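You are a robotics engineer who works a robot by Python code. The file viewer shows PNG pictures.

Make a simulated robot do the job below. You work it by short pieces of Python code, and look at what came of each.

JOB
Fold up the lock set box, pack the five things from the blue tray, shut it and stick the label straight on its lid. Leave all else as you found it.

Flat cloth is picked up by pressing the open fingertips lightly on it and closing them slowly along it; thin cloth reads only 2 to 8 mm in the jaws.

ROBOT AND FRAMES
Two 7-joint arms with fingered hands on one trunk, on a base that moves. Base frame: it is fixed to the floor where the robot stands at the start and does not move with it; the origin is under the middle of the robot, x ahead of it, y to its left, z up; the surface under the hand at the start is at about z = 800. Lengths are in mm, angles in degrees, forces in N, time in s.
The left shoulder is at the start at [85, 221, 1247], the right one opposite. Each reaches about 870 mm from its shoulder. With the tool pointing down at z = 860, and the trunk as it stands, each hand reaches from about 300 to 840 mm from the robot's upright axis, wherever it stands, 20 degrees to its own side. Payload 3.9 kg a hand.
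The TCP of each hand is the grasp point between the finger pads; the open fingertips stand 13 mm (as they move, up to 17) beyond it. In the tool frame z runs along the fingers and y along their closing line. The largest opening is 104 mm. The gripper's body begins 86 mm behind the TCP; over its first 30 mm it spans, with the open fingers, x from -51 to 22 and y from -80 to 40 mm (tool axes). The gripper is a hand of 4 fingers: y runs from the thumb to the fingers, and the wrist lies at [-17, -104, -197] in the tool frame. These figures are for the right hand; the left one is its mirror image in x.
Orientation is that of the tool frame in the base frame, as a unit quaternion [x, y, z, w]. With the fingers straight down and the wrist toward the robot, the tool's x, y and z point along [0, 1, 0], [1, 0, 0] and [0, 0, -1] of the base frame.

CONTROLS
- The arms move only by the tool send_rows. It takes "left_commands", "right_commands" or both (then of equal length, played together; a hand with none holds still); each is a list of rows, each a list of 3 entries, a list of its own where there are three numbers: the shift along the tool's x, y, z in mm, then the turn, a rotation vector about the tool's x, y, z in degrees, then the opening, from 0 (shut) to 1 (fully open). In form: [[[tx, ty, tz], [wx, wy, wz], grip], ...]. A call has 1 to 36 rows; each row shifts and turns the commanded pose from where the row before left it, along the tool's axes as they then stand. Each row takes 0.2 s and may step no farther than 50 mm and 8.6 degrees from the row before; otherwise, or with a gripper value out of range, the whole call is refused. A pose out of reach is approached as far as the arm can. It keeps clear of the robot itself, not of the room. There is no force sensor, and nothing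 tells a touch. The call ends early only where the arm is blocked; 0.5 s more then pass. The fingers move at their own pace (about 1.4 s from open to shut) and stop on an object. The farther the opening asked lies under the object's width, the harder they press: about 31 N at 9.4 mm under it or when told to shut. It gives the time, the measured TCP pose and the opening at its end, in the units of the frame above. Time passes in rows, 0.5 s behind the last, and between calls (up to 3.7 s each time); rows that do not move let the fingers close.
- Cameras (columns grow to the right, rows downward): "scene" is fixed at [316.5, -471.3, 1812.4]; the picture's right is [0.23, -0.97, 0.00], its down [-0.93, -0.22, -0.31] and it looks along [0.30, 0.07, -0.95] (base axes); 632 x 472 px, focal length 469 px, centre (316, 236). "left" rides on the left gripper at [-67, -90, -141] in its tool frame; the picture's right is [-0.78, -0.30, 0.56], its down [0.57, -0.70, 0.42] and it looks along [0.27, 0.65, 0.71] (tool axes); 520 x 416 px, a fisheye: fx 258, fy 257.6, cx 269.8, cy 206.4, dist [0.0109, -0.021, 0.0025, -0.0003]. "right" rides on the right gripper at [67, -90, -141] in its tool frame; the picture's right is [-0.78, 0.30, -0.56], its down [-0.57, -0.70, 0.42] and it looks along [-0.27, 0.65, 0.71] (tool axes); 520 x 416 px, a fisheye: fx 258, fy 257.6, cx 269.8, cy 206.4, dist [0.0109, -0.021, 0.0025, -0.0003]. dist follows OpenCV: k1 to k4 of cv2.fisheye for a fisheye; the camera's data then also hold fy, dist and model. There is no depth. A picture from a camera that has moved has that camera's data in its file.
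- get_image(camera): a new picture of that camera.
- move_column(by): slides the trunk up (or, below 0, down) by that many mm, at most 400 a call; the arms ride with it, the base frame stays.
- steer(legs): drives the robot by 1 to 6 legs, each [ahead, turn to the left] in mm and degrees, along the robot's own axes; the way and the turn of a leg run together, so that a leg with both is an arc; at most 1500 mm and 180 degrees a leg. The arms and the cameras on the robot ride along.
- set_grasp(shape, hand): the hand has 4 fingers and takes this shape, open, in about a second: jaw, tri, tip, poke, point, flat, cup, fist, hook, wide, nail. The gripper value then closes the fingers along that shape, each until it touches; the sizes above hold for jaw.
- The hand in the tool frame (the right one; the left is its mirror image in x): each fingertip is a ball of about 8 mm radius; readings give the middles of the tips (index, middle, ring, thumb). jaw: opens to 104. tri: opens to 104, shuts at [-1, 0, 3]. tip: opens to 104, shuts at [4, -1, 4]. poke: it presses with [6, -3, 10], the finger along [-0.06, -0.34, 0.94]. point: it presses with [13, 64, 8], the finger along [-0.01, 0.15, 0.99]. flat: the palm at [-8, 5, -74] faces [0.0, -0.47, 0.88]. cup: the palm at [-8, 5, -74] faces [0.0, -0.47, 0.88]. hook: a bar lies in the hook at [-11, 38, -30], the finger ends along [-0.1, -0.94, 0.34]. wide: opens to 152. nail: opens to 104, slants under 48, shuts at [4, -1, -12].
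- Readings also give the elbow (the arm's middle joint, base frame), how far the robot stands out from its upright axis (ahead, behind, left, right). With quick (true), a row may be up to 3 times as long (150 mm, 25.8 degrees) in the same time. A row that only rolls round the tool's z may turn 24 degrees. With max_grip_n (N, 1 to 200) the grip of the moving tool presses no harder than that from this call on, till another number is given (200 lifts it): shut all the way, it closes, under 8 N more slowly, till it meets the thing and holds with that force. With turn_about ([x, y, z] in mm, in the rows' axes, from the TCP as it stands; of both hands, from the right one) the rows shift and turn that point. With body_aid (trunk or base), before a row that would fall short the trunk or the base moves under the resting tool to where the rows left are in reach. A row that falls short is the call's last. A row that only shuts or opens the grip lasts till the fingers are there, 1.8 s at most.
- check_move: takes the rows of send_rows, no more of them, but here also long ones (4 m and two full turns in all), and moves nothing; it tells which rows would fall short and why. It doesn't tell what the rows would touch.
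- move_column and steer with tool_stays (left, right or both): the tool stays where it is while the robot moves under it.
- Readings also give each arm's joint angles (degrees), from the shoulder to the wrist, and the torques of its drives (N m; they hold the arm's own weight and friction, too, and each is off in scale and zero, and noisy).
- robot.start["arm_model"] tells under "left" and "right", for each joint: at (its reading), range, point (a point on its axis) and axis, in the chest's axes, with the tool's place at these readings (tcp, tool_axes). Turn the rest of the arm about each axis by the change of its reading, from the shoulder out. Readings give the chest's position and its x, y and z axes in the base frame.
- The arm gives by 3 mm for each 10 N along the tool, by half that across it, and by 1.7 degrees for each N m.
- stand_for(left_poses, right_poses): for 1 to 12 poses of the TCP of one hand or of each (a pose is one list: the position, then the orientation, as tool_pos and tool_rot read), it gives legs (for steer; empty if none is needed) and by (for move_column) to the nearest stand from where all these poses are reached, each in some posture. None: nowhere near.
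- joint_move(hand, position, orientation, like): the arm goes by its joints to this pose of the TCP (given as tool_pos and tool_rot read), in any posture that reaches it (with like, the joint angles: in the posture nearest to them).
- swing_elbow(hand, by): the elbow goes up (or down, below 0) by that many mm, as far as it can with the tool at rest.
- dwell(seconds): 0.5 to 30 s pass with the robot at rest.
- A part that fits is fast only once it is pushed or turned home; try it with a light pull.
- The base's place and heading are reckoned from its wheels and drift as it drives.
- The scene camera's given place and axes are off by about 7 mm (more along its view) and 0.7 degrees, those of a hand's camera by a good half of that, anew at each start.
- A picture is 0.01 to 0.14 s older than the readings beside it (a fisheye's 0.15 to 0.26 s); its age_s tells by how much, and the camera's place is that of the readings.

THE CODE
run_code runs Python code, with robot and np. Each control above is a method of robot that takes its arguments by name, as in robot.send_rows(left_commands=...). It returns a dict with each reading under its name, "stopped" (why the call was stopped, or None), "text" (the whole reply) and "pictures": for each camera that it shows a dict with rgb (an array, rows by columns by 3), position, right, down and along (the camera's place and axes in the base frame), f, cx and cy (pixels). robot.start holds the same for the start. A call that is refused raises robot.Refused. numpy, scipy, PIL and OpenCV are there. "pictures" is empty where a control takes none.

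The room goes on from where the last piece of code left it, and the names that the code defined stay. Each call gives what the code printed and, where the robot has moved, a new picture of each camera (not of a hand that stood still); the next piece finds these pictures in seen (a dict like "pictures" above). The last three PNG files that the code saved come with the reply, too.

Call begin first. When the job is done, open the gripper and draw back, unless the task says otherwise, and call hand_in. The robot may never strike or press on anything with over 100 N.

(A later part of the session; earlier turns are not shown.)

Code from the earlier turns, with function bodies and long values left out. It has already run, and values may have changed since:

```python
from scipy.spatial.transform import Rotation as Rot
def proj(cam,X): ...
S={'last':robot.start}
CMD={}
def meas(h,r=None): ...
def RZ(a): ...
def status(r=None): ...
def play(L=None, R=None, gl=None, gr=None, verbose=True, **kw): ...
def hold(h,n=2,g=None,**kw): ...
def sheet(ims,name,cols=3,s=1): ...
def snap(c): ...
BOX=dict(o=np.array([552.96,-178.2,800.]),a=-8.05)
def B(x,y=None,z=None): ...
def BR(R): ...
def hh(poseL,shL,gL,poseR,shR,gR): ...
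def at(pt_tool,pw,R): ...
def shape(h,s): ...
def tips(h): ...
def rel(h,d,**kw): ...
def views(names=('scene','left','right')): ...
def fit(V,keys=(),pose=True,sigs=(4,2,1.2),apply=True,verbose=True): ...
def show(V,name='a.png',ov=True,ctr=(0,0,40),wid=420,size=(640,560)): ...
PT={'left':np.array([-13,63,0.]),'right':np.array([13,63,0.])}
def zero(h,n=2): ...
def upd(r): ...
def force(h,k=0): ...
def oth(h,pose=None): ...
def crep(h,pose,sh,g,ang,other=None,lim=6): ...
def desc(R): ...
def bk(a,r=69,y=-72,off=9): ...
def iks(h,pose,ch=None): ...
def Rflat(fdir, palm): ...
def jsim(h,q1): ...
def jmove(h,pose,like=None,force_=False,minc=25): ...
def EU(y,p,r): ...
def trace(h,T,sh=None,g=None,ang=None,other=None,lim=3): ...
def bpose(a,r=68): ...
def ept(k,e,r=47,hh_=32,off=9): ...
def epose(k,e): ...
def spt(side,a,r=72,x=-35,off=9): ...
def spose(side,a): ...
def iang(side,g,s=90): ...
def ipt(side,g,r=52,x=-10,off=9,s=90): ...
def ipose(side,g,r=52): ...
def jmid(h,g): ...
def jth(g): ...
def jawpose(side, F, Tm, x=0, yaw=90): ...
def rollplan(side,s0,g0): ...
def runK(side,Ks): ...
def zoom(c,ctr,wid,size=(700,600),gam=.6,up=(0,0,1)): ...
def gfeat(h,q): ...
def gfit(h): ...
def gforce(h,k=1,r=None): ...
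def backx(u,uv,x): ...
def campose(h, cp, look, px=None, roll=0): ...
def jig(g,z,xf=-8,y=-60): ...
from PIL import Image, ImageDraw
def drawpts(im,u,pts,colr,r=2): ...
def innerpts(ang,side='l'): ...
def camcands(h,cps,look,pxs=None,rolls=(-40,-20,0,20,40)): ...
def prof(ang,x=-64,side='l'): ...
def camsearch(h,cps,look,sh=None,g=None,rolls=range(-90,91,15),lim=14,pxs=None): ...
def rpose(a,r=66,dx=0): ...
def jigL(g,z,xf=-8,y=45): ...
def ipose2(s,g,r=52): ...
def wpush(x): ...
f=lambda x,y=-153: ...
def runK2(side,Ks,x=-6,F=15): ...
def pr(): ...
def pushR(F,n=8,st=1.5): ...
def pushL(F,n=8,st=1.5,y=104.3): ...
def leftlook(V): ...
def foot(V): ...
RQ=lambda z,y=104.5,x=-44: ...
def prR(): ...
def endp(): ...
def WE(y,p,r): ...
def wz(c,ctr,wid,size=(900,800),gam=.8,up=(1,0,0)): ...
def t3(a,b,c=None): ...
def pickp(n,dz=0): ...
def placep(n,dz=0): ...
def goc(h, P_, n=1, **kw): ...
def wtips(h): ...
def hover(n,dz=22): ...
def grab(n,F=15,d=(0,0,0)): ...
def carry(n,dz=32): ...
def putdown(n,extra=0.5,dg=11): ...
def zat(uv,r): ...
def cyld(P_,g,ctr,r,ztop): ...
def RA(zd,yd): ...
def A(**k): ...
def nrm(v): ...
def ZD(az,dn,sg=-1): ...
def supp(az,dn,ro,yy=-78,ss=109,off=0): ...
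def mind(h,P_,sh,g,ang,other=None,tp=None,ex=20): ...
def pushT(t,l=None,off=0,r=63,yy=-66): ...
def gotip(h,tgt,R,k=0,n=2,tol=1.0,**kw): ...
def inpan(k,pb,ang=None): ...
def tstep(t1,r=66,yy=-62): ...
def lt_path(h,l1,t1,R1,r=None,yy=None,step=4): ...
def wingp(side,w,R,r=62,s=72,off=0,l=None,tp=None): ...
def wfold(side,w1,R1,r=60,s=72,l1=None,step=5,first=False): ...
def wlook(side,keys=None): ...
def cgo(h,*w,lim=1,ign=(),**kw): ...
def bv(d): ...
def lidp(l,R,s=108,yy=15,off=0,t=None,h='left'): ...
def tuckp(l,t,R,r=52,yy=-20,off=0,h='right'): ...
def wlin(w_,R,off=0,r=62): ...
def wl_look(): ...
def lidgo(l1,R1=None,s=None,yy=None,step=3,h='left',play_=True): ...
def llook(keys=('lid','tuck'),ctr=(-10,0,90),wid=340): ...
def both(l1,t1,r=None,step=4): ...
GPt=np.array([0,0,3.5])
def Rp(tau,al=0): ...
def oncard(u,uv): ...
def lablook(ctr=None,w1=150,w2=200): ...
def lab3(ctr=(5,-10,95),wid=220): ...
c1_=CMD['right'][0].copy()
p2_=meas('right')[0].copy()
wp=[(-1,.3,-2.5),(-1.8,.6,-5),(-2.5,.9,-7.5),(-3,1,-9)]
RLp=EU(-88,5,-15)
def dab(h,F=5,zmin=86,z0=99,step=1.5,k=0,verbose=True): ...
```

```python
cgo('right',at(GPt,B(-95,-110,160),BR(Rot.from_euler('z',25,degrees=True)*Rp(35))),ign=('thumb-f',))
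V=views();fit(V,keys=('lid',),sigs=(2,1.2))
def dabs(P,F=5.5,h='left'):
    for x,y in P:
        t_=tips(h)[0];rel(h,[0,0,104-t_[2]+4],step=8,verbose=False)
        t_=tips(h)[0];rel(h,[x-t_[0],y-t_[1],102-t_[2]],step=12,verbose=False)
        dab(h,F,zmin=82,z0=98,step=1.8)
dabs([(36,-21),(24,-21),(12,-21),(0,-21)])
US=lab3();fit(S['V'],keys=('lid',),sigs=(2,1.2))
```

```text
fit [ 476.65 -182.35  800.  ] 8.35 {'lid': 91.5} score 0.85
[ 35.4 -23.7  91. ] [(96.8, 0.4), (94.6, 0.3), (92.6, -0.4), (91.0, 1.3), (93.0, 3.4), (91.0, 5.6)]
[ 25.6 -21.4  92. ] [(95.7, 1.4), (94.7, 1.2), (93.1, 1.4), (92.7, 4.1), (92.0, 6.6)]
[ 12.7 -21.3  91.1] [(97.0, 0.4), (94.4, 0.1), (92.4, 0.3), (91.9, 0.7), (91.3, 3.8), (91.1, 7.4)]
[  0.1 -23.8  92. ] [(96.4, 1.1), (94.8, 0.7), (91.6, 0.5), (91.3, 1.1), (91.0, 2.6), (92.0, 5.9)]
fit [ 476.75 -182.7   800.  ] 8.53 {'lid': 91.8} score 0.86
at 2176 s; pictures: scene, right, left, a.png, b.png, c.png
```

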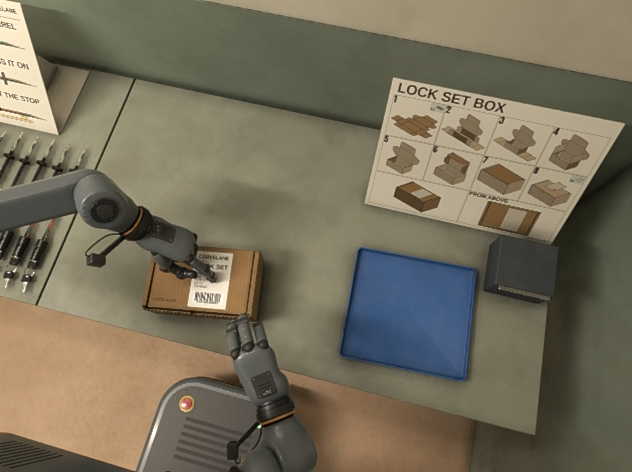

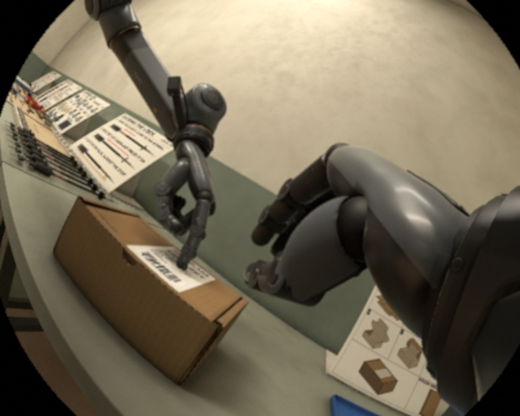

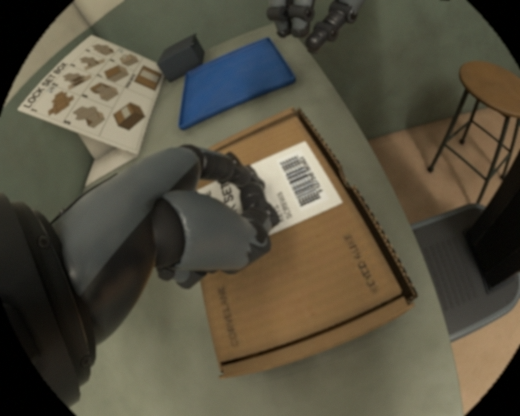

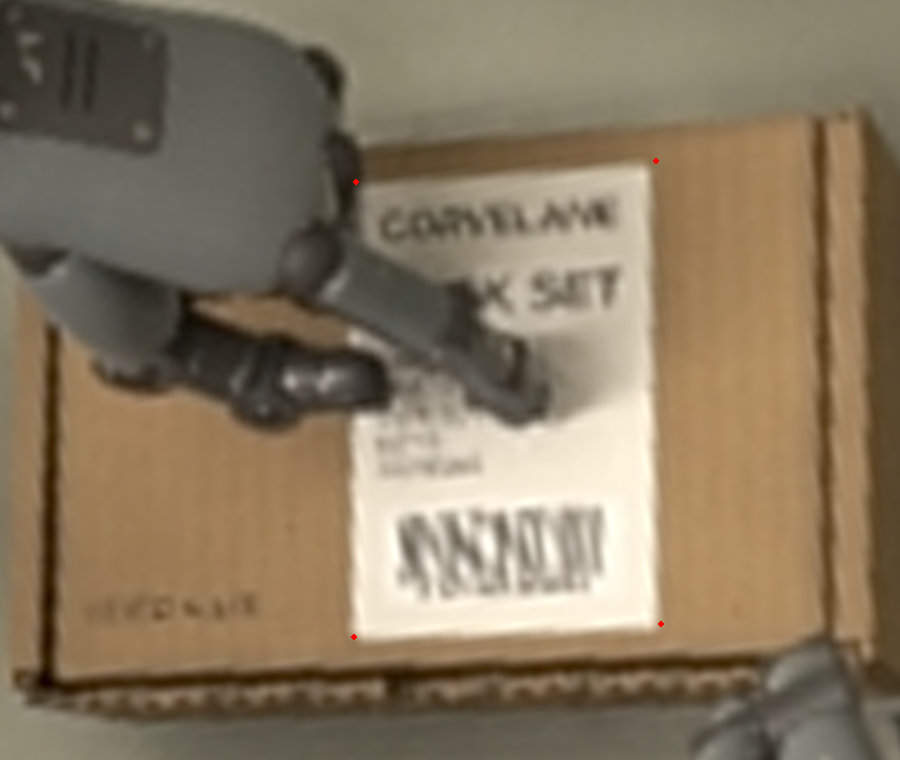

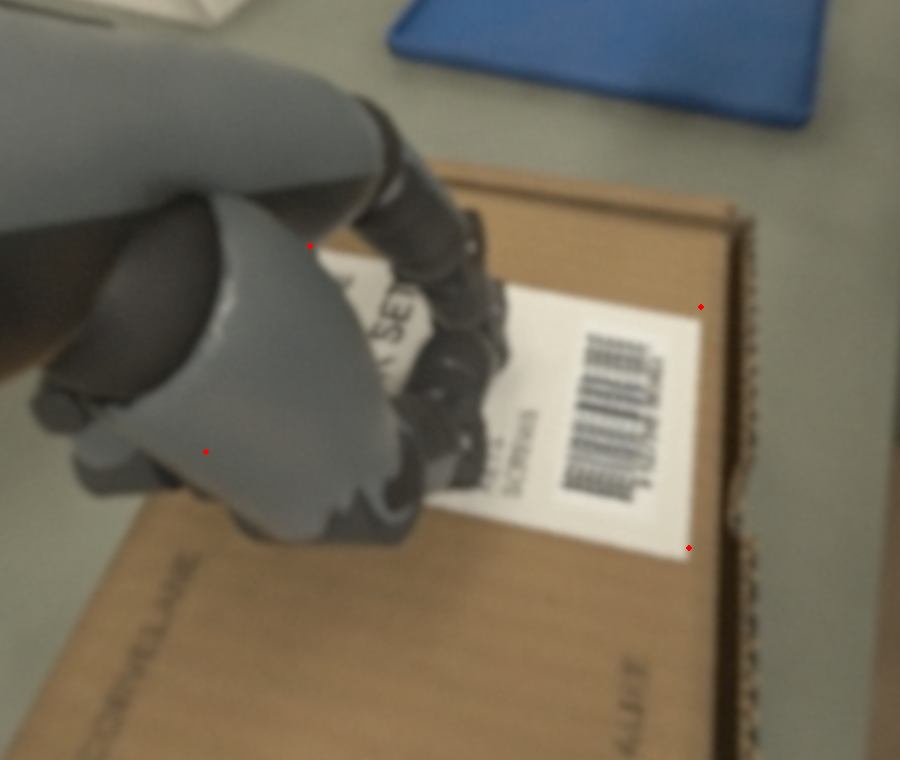

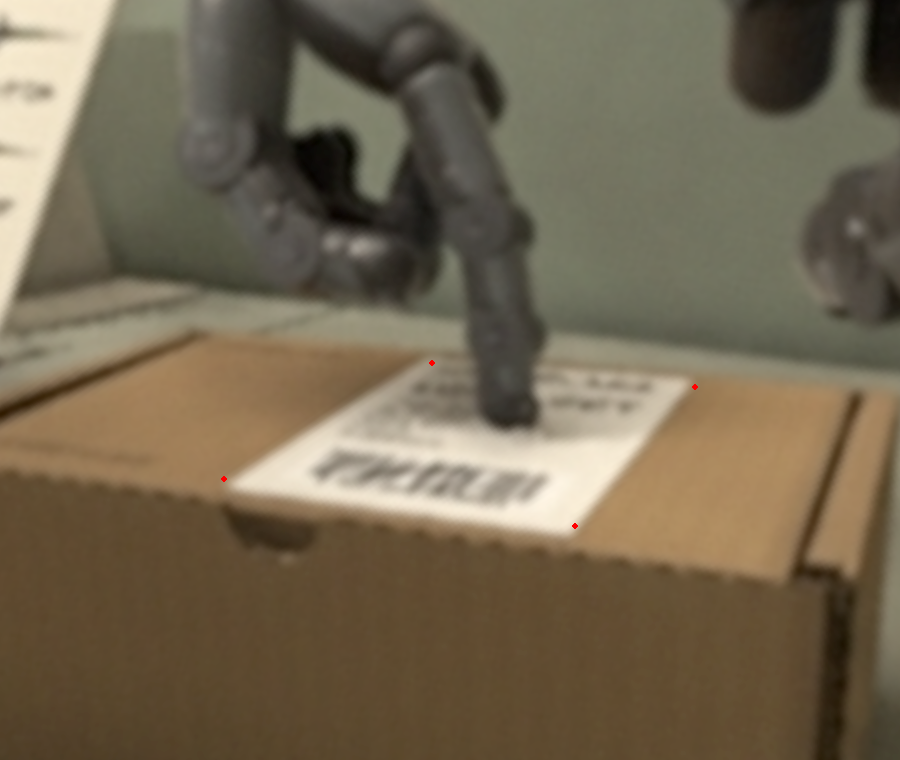

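```python
def dabs(P,F=7,h='left'):
    for x,y in P:
        t_=tips(h)[0];rel(h,[0,0,104-t_[2]+4],step=8,verbose=False)
        t_=tips(h)[0];rel(h,[x-t_[0],y-t_[1],100-t_[2]],step=12,verbose=False)
        dab(h,F,zmin=84,z0=95,step=2,verbose=False);print(tips(h)[0].round(0),round(force(h,0)[2],1),end=' | ')
print(hh(at(PT['left'],B(-48,-50,92),RLp),'point',1,CMD['right'],'tri',.12))
cgo('right',CMD['right'][0]+bv([0,-50,15]))
dabs([(-12,-21),(-24,-21),(-36,-21),(-48,-21),(-48,-49),(-28,-49),(-8,-49),(12,-49),(32,-49),(51,-49),(51,-21),(51,7),(32,7),(12,7),(-8,7),(-28,7),(-48,7)])
rel('left',[0,0,25],step=8,verbose=False)
cgo('left',at(PT['left'],B(95,75,150),EU(-88,0,-12)));upd(robot.dwell(seconds=1))
US=lab3();fit(S['V'],keys=('lid','f','b'),sigs=(2,1.2))
```

```text
(70.9, 'index', 'index')
[-11. -22.  91.] 8.5 | [-25. -22.  89.] 9.3 | [-34. -25.  90.] 8.1 | [-46. -21.  90.] 9.0 | [-48. -51.  89.] 10.1 | [-28. -50.  89.] 9.5 | [ -6. -50.  90.] 8.0 | [ 13. -51.  91.] 11.1 | [ 29. -52.  90.] 8.9 | [ 53. -49.  92.] 10.0 | [ 50. -24.  92.] 11.2 | [52.  7. 94.] 7.1 | [33.  8. 92.] 7.9 | [13.  5. 92.] 8.3 | [-9.  7. 90.] 7.6 | [-29.   8.  90.] 10.3 | [-49.   6.  90.] 7.8 | fit [ 477.95 -182.3   800.  ] 8.29 {'lid': 91.5, 'f': 88.3, 'b': 90.2} score 0.87
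at 2274 s; pictures: scene, right, left, a.png, b.png, c.png
```

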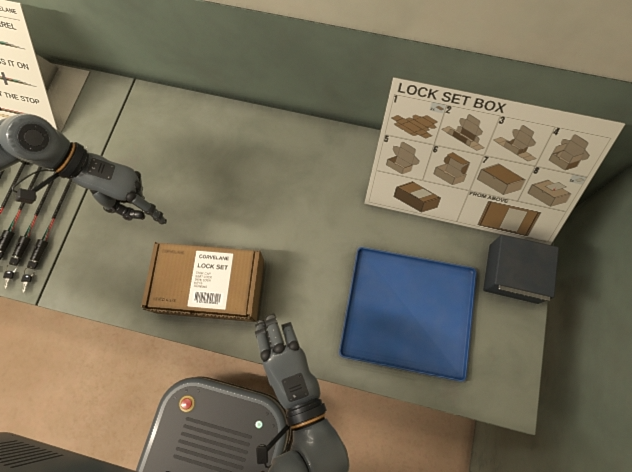

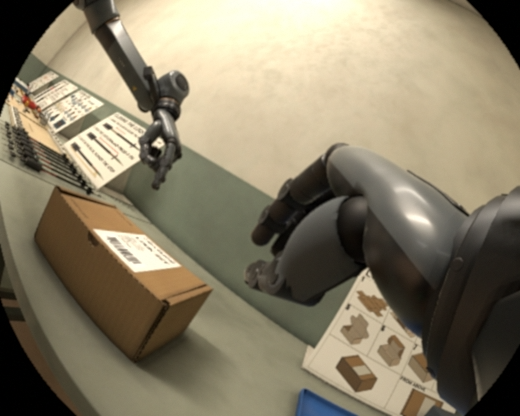

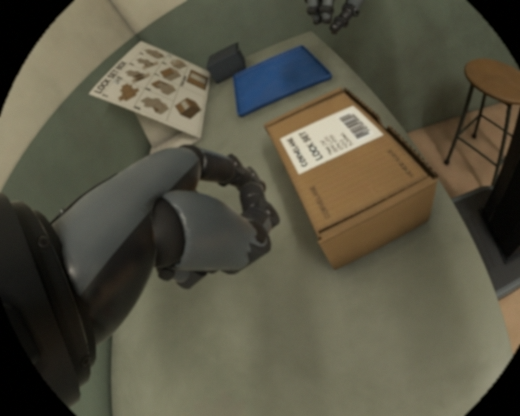

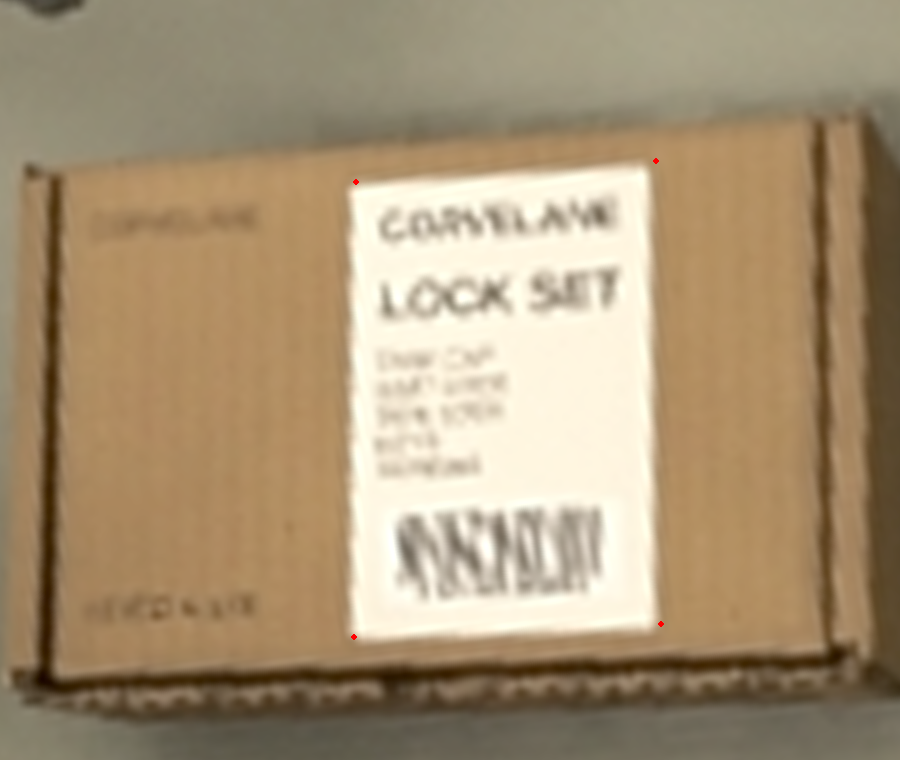

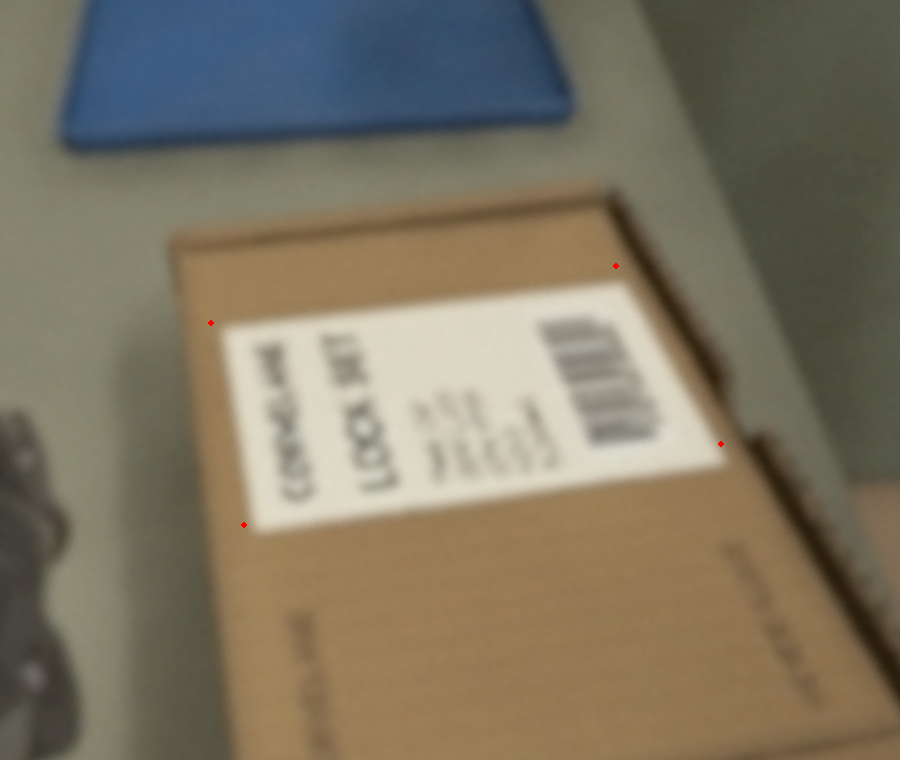

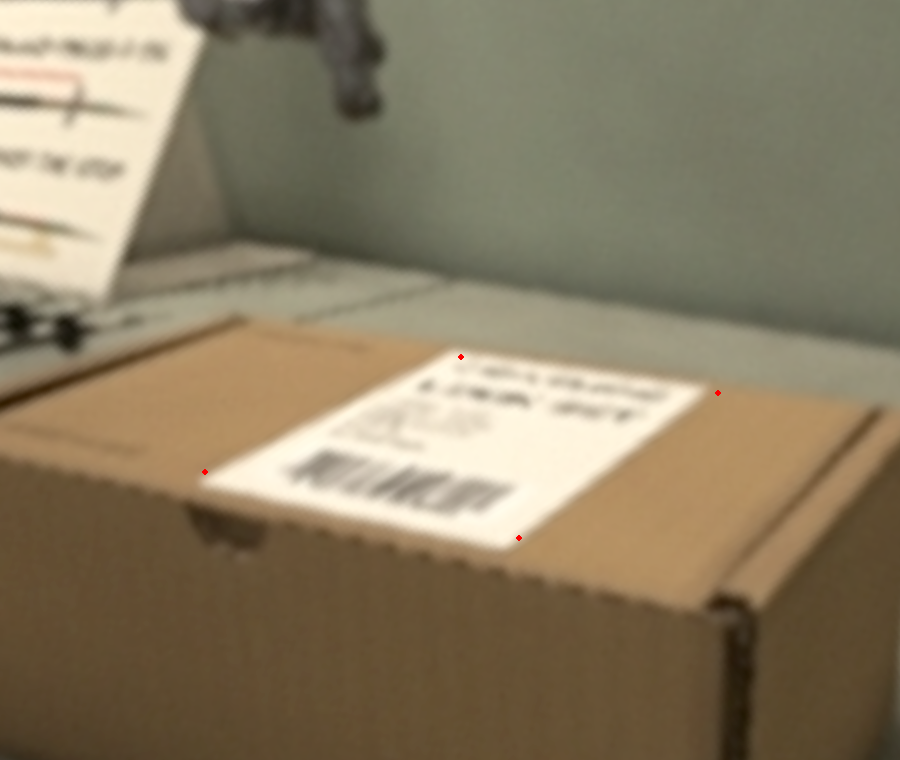

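```python
def labpose(n=3):
    im=np.mean([snap('scene')['rgb'].astype(float) for i in range(n)],0);c=dict(snap('scene'));c['rgb']=im.astype(np.uint8)
    xs=np.arange(90,-90,-.25);ys=np.arange(130,-130,-.25);X,Y=np.meshgrid(xs,ys,indexing='ij')
    W=np.array(BOX['o'])+RZ(BOX['a']).apply(np.c_[X.ravel(),Y.ravel(),np.full(X.size,84.)]);uv=np.array(proj(c,W))
    import cv2
    o=cv2.remap(im.astype(np.float32),uv[:,0].reshape(X.shape).astype(np.float32),uv[:,1].reshape(X.shape).astype(np.float32),cv2.INTER_CUBIC)
    g=o.mean(2);m=(o[...,2]>(np.median(o[300:400,160:300,2])+np.percentile(o[200:500,480:740,2],70))/2).astype(np.uint8)
    cs=cv2.findContours(m,cv2.RETR_EXTERNAL,cv2.CHAIN_APPROX_NONE)[0];cn=max(cs,key=cv2.contourArea);mm=np.zeros_like(m);cv2.fillPoly(mm,[cv2.convexHull(cn)],1)
    rows=np.where(mm.any(1))[0];rr=rows[40:-40];L_=[np.where(mm[r])[0][[0,-1]] for r in rr];L_=np.array(L_)
    al=[np.degrees(np.arctan(np.polyfit(rr,L_[:,k],1)[0])) for k in (0,1)]
    sl=[]
    for c0_,c1_ in ((100,170),(880,945)):
        r_=np.arange(140,580);p_=[c0_+np.argmin(cv2.GaussianBlur(g,(0,0),3)[r,c0_:c1_]) for r in r_[::8]];pf=np.polyfit(r_[::8],p_,1);sl.append((np.degrees(np.arctan(pf[0])),130-np.polyval(pf,360)*.25))
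    cy=130-L_.mean()*.25;cx=90-rows.mean()*.25
    print('label centre',round(cx,1),round(cy,1),'edge angles',np.round(al,2),'lid side gaps angle/y',np.round(sl,2).tolist(),'y rel. lid',round(cy-(sl[0][1]+sl[1][1])/2,1))
    return np.clip(o,0,255).astype(np.uint8)
o1=labpose()
cgo('left',at(PT['left'],B(5,-15,120),RLp));print(gotip('left',[2,-20,103],RLp));dab('left',2.5,zmin=84,z0=95,step=1.2)
t0_=tips('left')[0];rel('left',[0,-7,0],step=1,verbose=False);hold('left',1,verbose=False);print((tips('left')[0]-t0_).round(1),force('left',0).round(1))
rel('left',[0,0,22],step=8,verbose=False);cgo('left',at(PT['left'],B(110,110,160),EU(-88,0,-12)))
o2=labpose();sheet([Image.fromarray(o1),Image.fromarray(o2)],'a.png',2)
```

```text
label centre 0.1 -19.8 edge angles [0.75 0.35] lid side gaps angle/y [[0.44, 98.11], [0.06, -100.34]] y rel. lid -18.7
[-0.4  1.   1.1]
[  2.  -20.2  91.7] [(94.8, 0.8), (92.8, 0.7), (90.6, 0.8), (91.8, 1.0), (91.9, 2.4), (91.7, 4.6)]
[-0.5 -6.2 -0.4] [0.7 2.5 4.8]
label centre 0.1 -19.8 edge angles [0.75 0.35] lid side gaps angle/y [[0.44, 98.1], [0.04, -100.36]] y rel. lid -18.6
at 2286 s; pictures: scene, left
```

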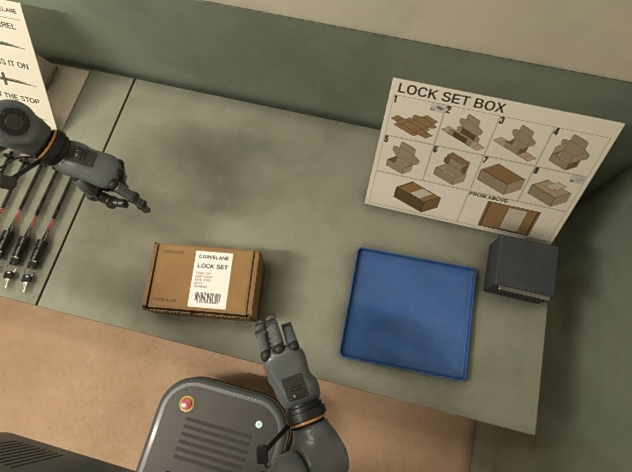

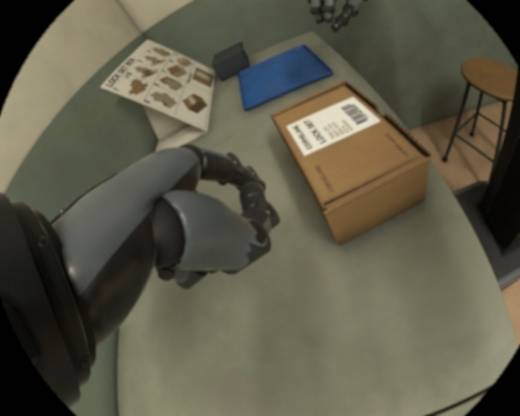

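```python
cgo('left',at(PT['left'],B(55,-15,120),RLp));print(gotip('left',[54,-20,104],RLp))
dabs([(54,-20),(43,-20),(43,-38),(19,-36),(19,-4),(6,-20),(-4,-20),(-17,-4),(-17,-36),(-30,-20),(-41,-36),(-41,-4),(-52,-20)])
rel('left',[0,0,25],step=8,verbose=False);cgo('left',at(PT['left'],B(110,110,160),EU(-88,0,-12)))
o2=labpose();Image.fromarray(o2).save('d.png')
V=views();fit(V,keys=('lid','f','b'),sigs=(2,1.2));show(V,'e.png',ctr=(0,0,55),wid=280,ov=False)
```

```text
[0.9 0.2 0.5]
[ 56. -20.  93.] 7.3 | [ 44. -20.  93.] 9.5 | [ 42. -38.  93.] 7.2 | [ 22. -37.  91.] 7.9 | [18. -5. 91.] 8.7 | [  6. -19.  91.] 7.7 | [ -2. -24.  90.] 7.3 | [-18.  -5.  90.] 10.0 | [-13. -35.  90.] 8.0 | [-31. -21.  91.] 7.2 | [-40. -36.  87.] 12.5 | [-42.  -6.  90.] 8.1 | [-52. -18.  88.] 10.5 | label centre 0.1 -19.9 edge angles [0.59 0.39] lid side gaps angle/y [[0.37, 97.99], [0.05, -100.52]] y rel. lid -18.7
fit [ 478.9  -182.35  800.  ] 8.15 {'lid': 91.7, 'f': 87.7, 'b': 90.0} score 0.86
at 2362 s; pictures: scene, left, d.png, e.png
```

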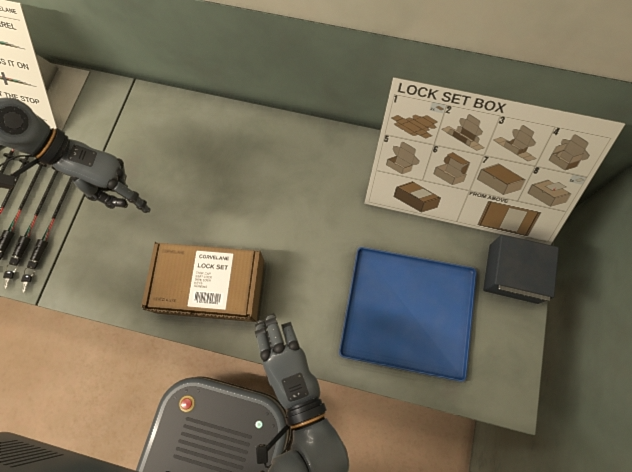

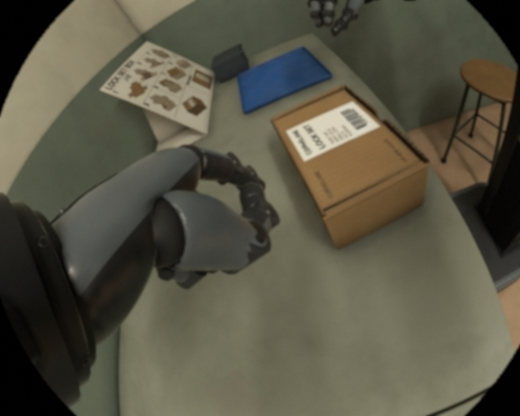

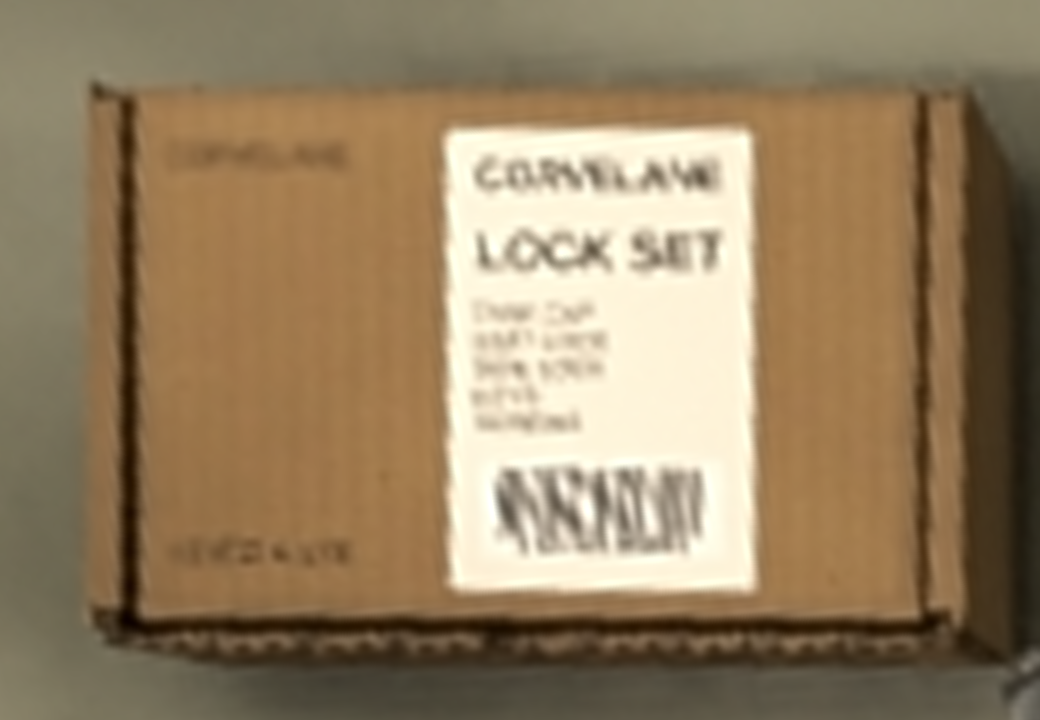

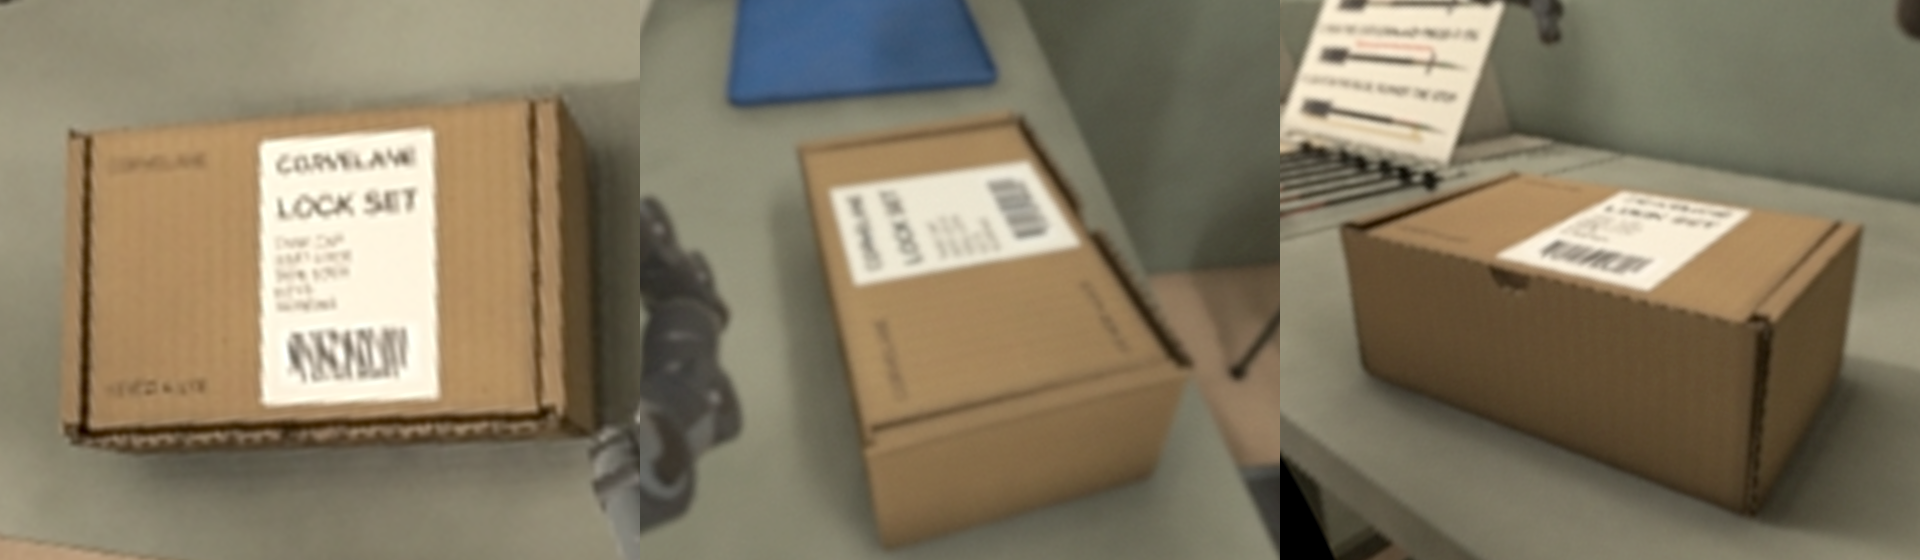

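```python
cgo('left',CMD['left'][0]+[-40,90,110])
cgo('right',at(GPt,np.array([400,-470,1010.]),WE(25,-45,0)))
shape('left','jaw');shape('right','jaw')
print(S['last']['left_finger_gap'],S['last']['right_finger_gap'])
for i in range(2): upd(robot.dwell(seconds=30))
V=views();fit(V,keys=('lid','f','b'),sigs=(2,1.2));o3=labpose()
a=robot.start['pictures']['scene']['rgb'];b=snap('scene')['rgb']
sheet([Image.fromarray(a).resize((948,708),Image.LANCZOS),Image.fromarray(b).resize((948,708),Image.LANCZOS)],'f.png',2)
d=np.abs(a.astype(float)*(b.mean()/a.mean())-b).mean(2);Image.fromarray(np.clip(d*4,0,255).astype(np.uint8)).resize((948,708)).save('g.png')
show(V,'h.png',ctr=(0,0,55),wid=280,ov=False);status()
```

```text
96.5 103.5
fit [ 478.35 -182.7   800.  ] 8.24 {'lid': 90.7, 'f': 87.8, 'b': 90.2} score 0.85
label centre -0.2 -19.5 edge angles [0.68 0.47] lid side gaps angle/y [[0.47, 98.41], [0.12, -100.07]] y rel. lid -18.7
left p [ 531.7   90.2 1071.4] err [-0.48 -6.48  4.1 ] aerr [-0.16 -0.15  0.1 ] gap 96.5 q [46, 87, -53, 90, -48, 76, 111]
right p [ 398.8 -472.8 1010.8] err [ 1.04 -1.75 -1.67] aerr [ 0.09 -0.12  0.04] gap 103.8 q [-67, 59, 9, 142, 27, 17, 13]
t 2427.7 stopped None
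at 2432 s; pictures: scene, right, left, f.png, g.png, h.png
```

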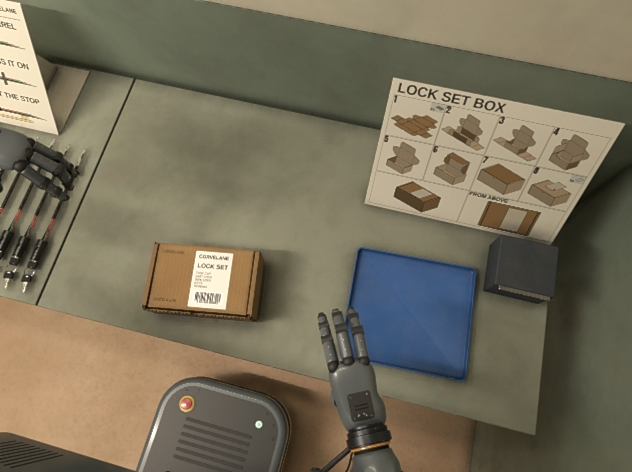

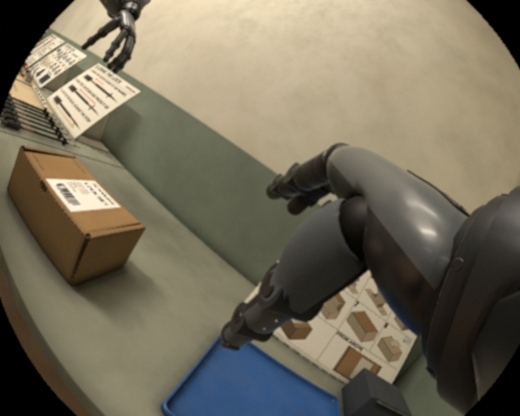

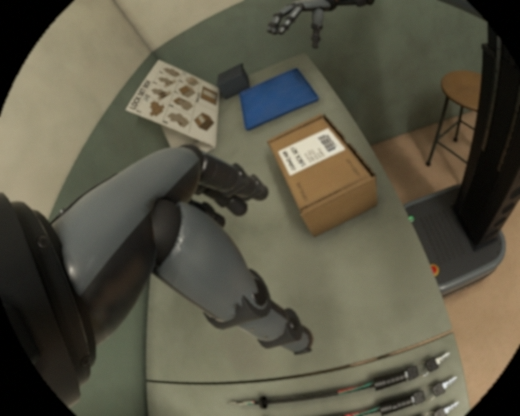

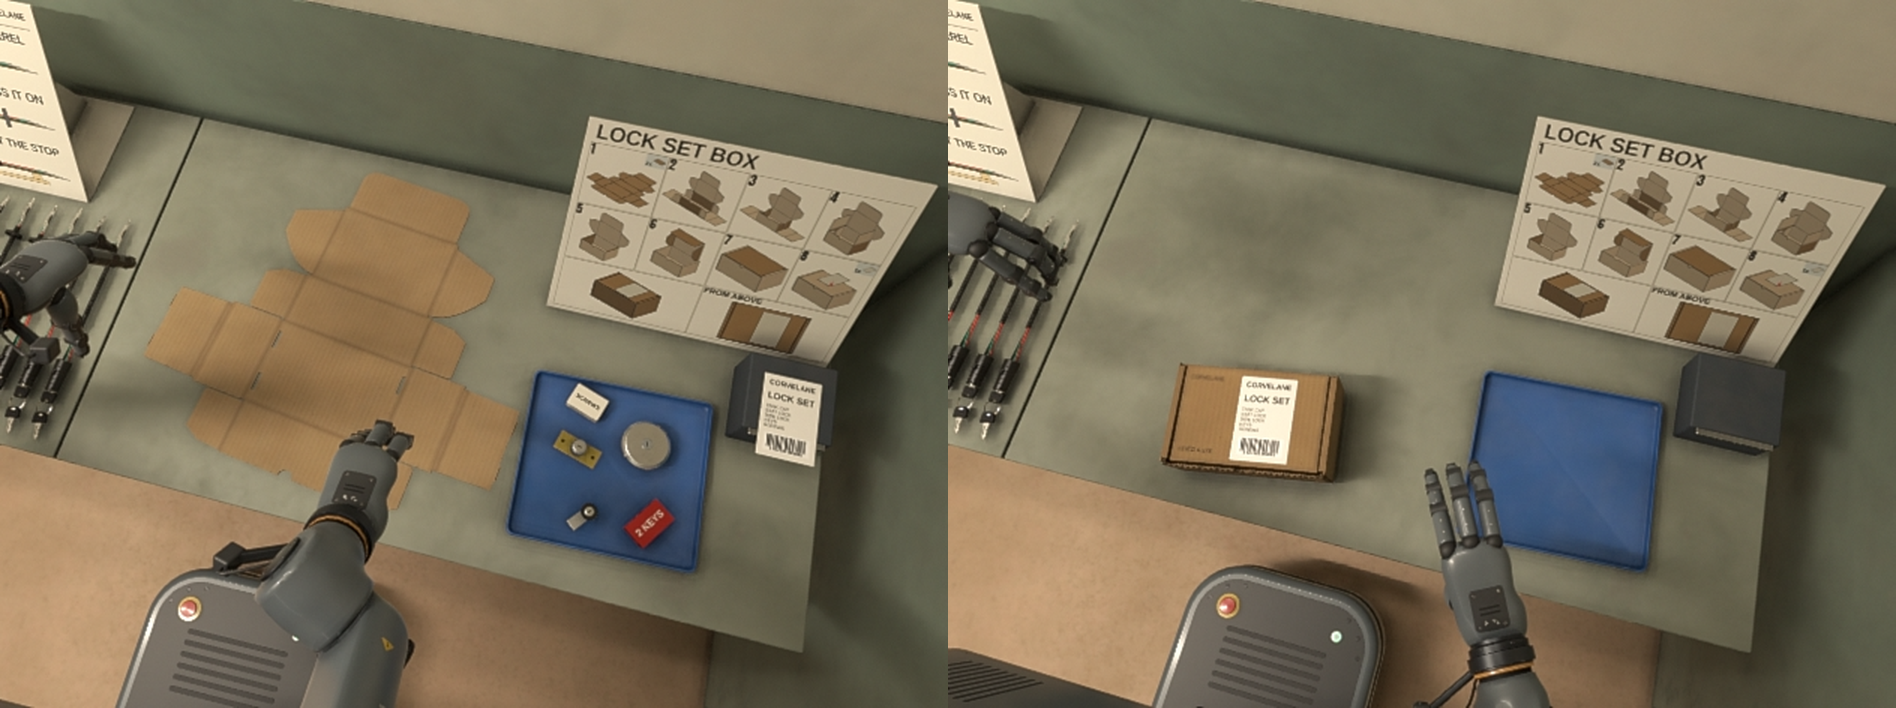

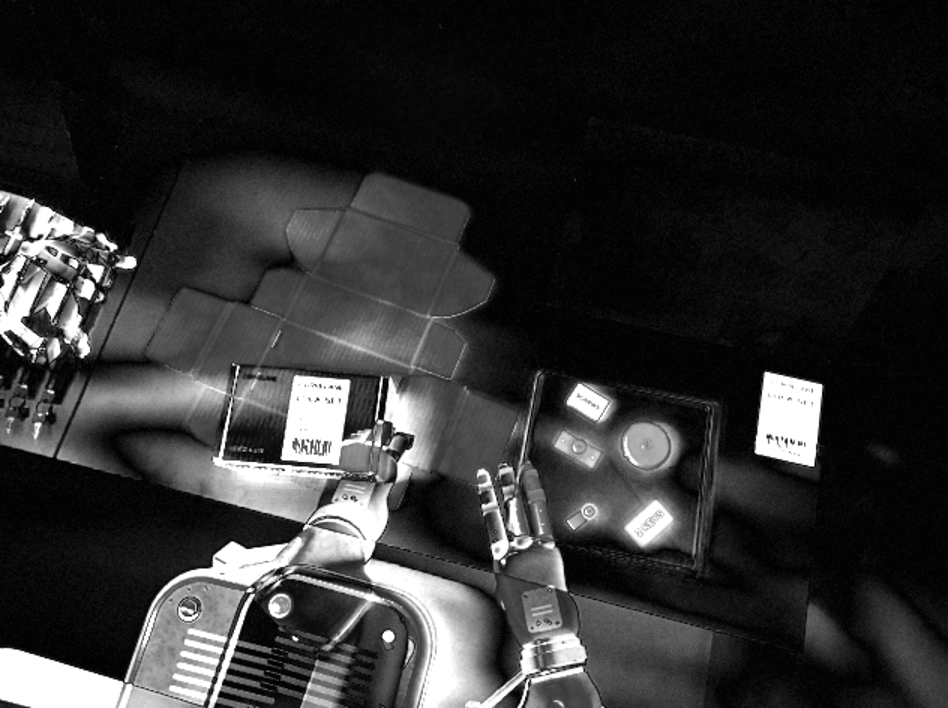

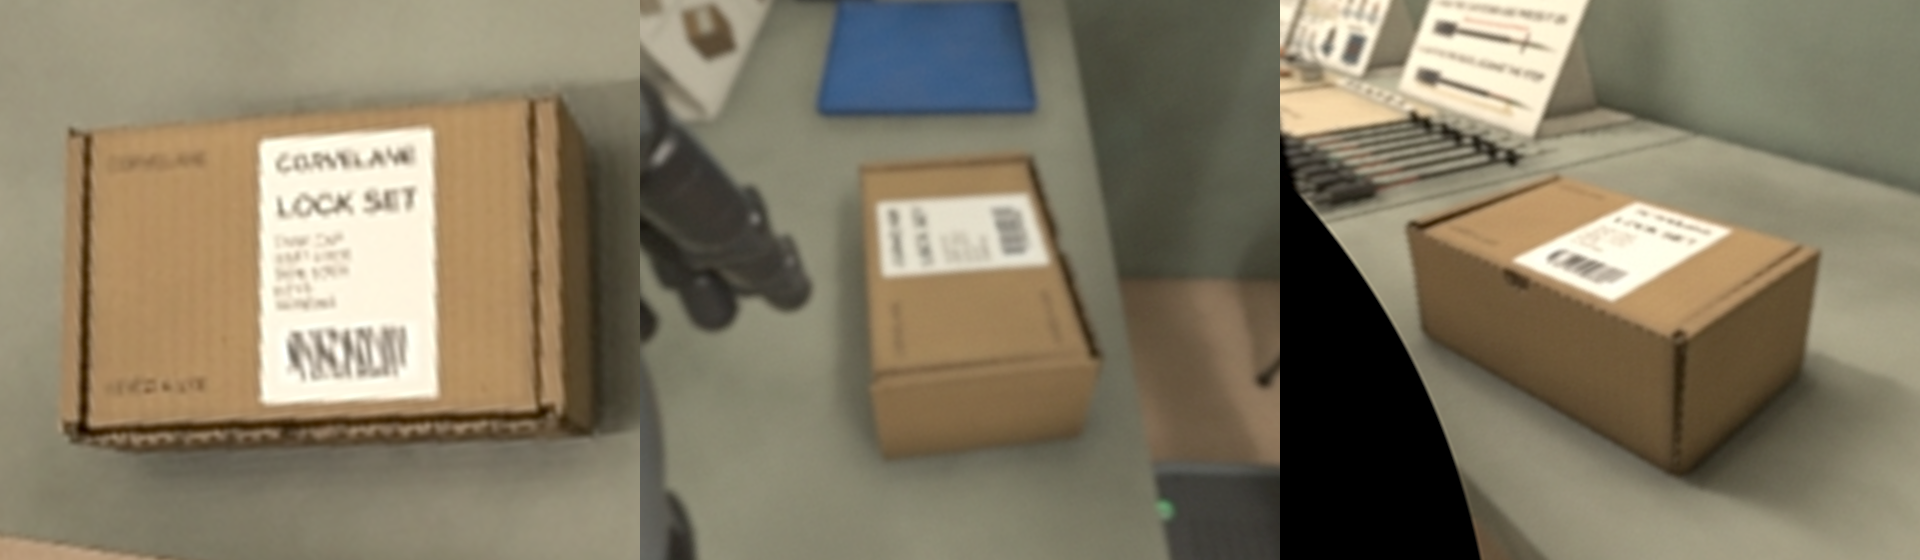

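Request:
hand_in()

```text
Handed in.
```

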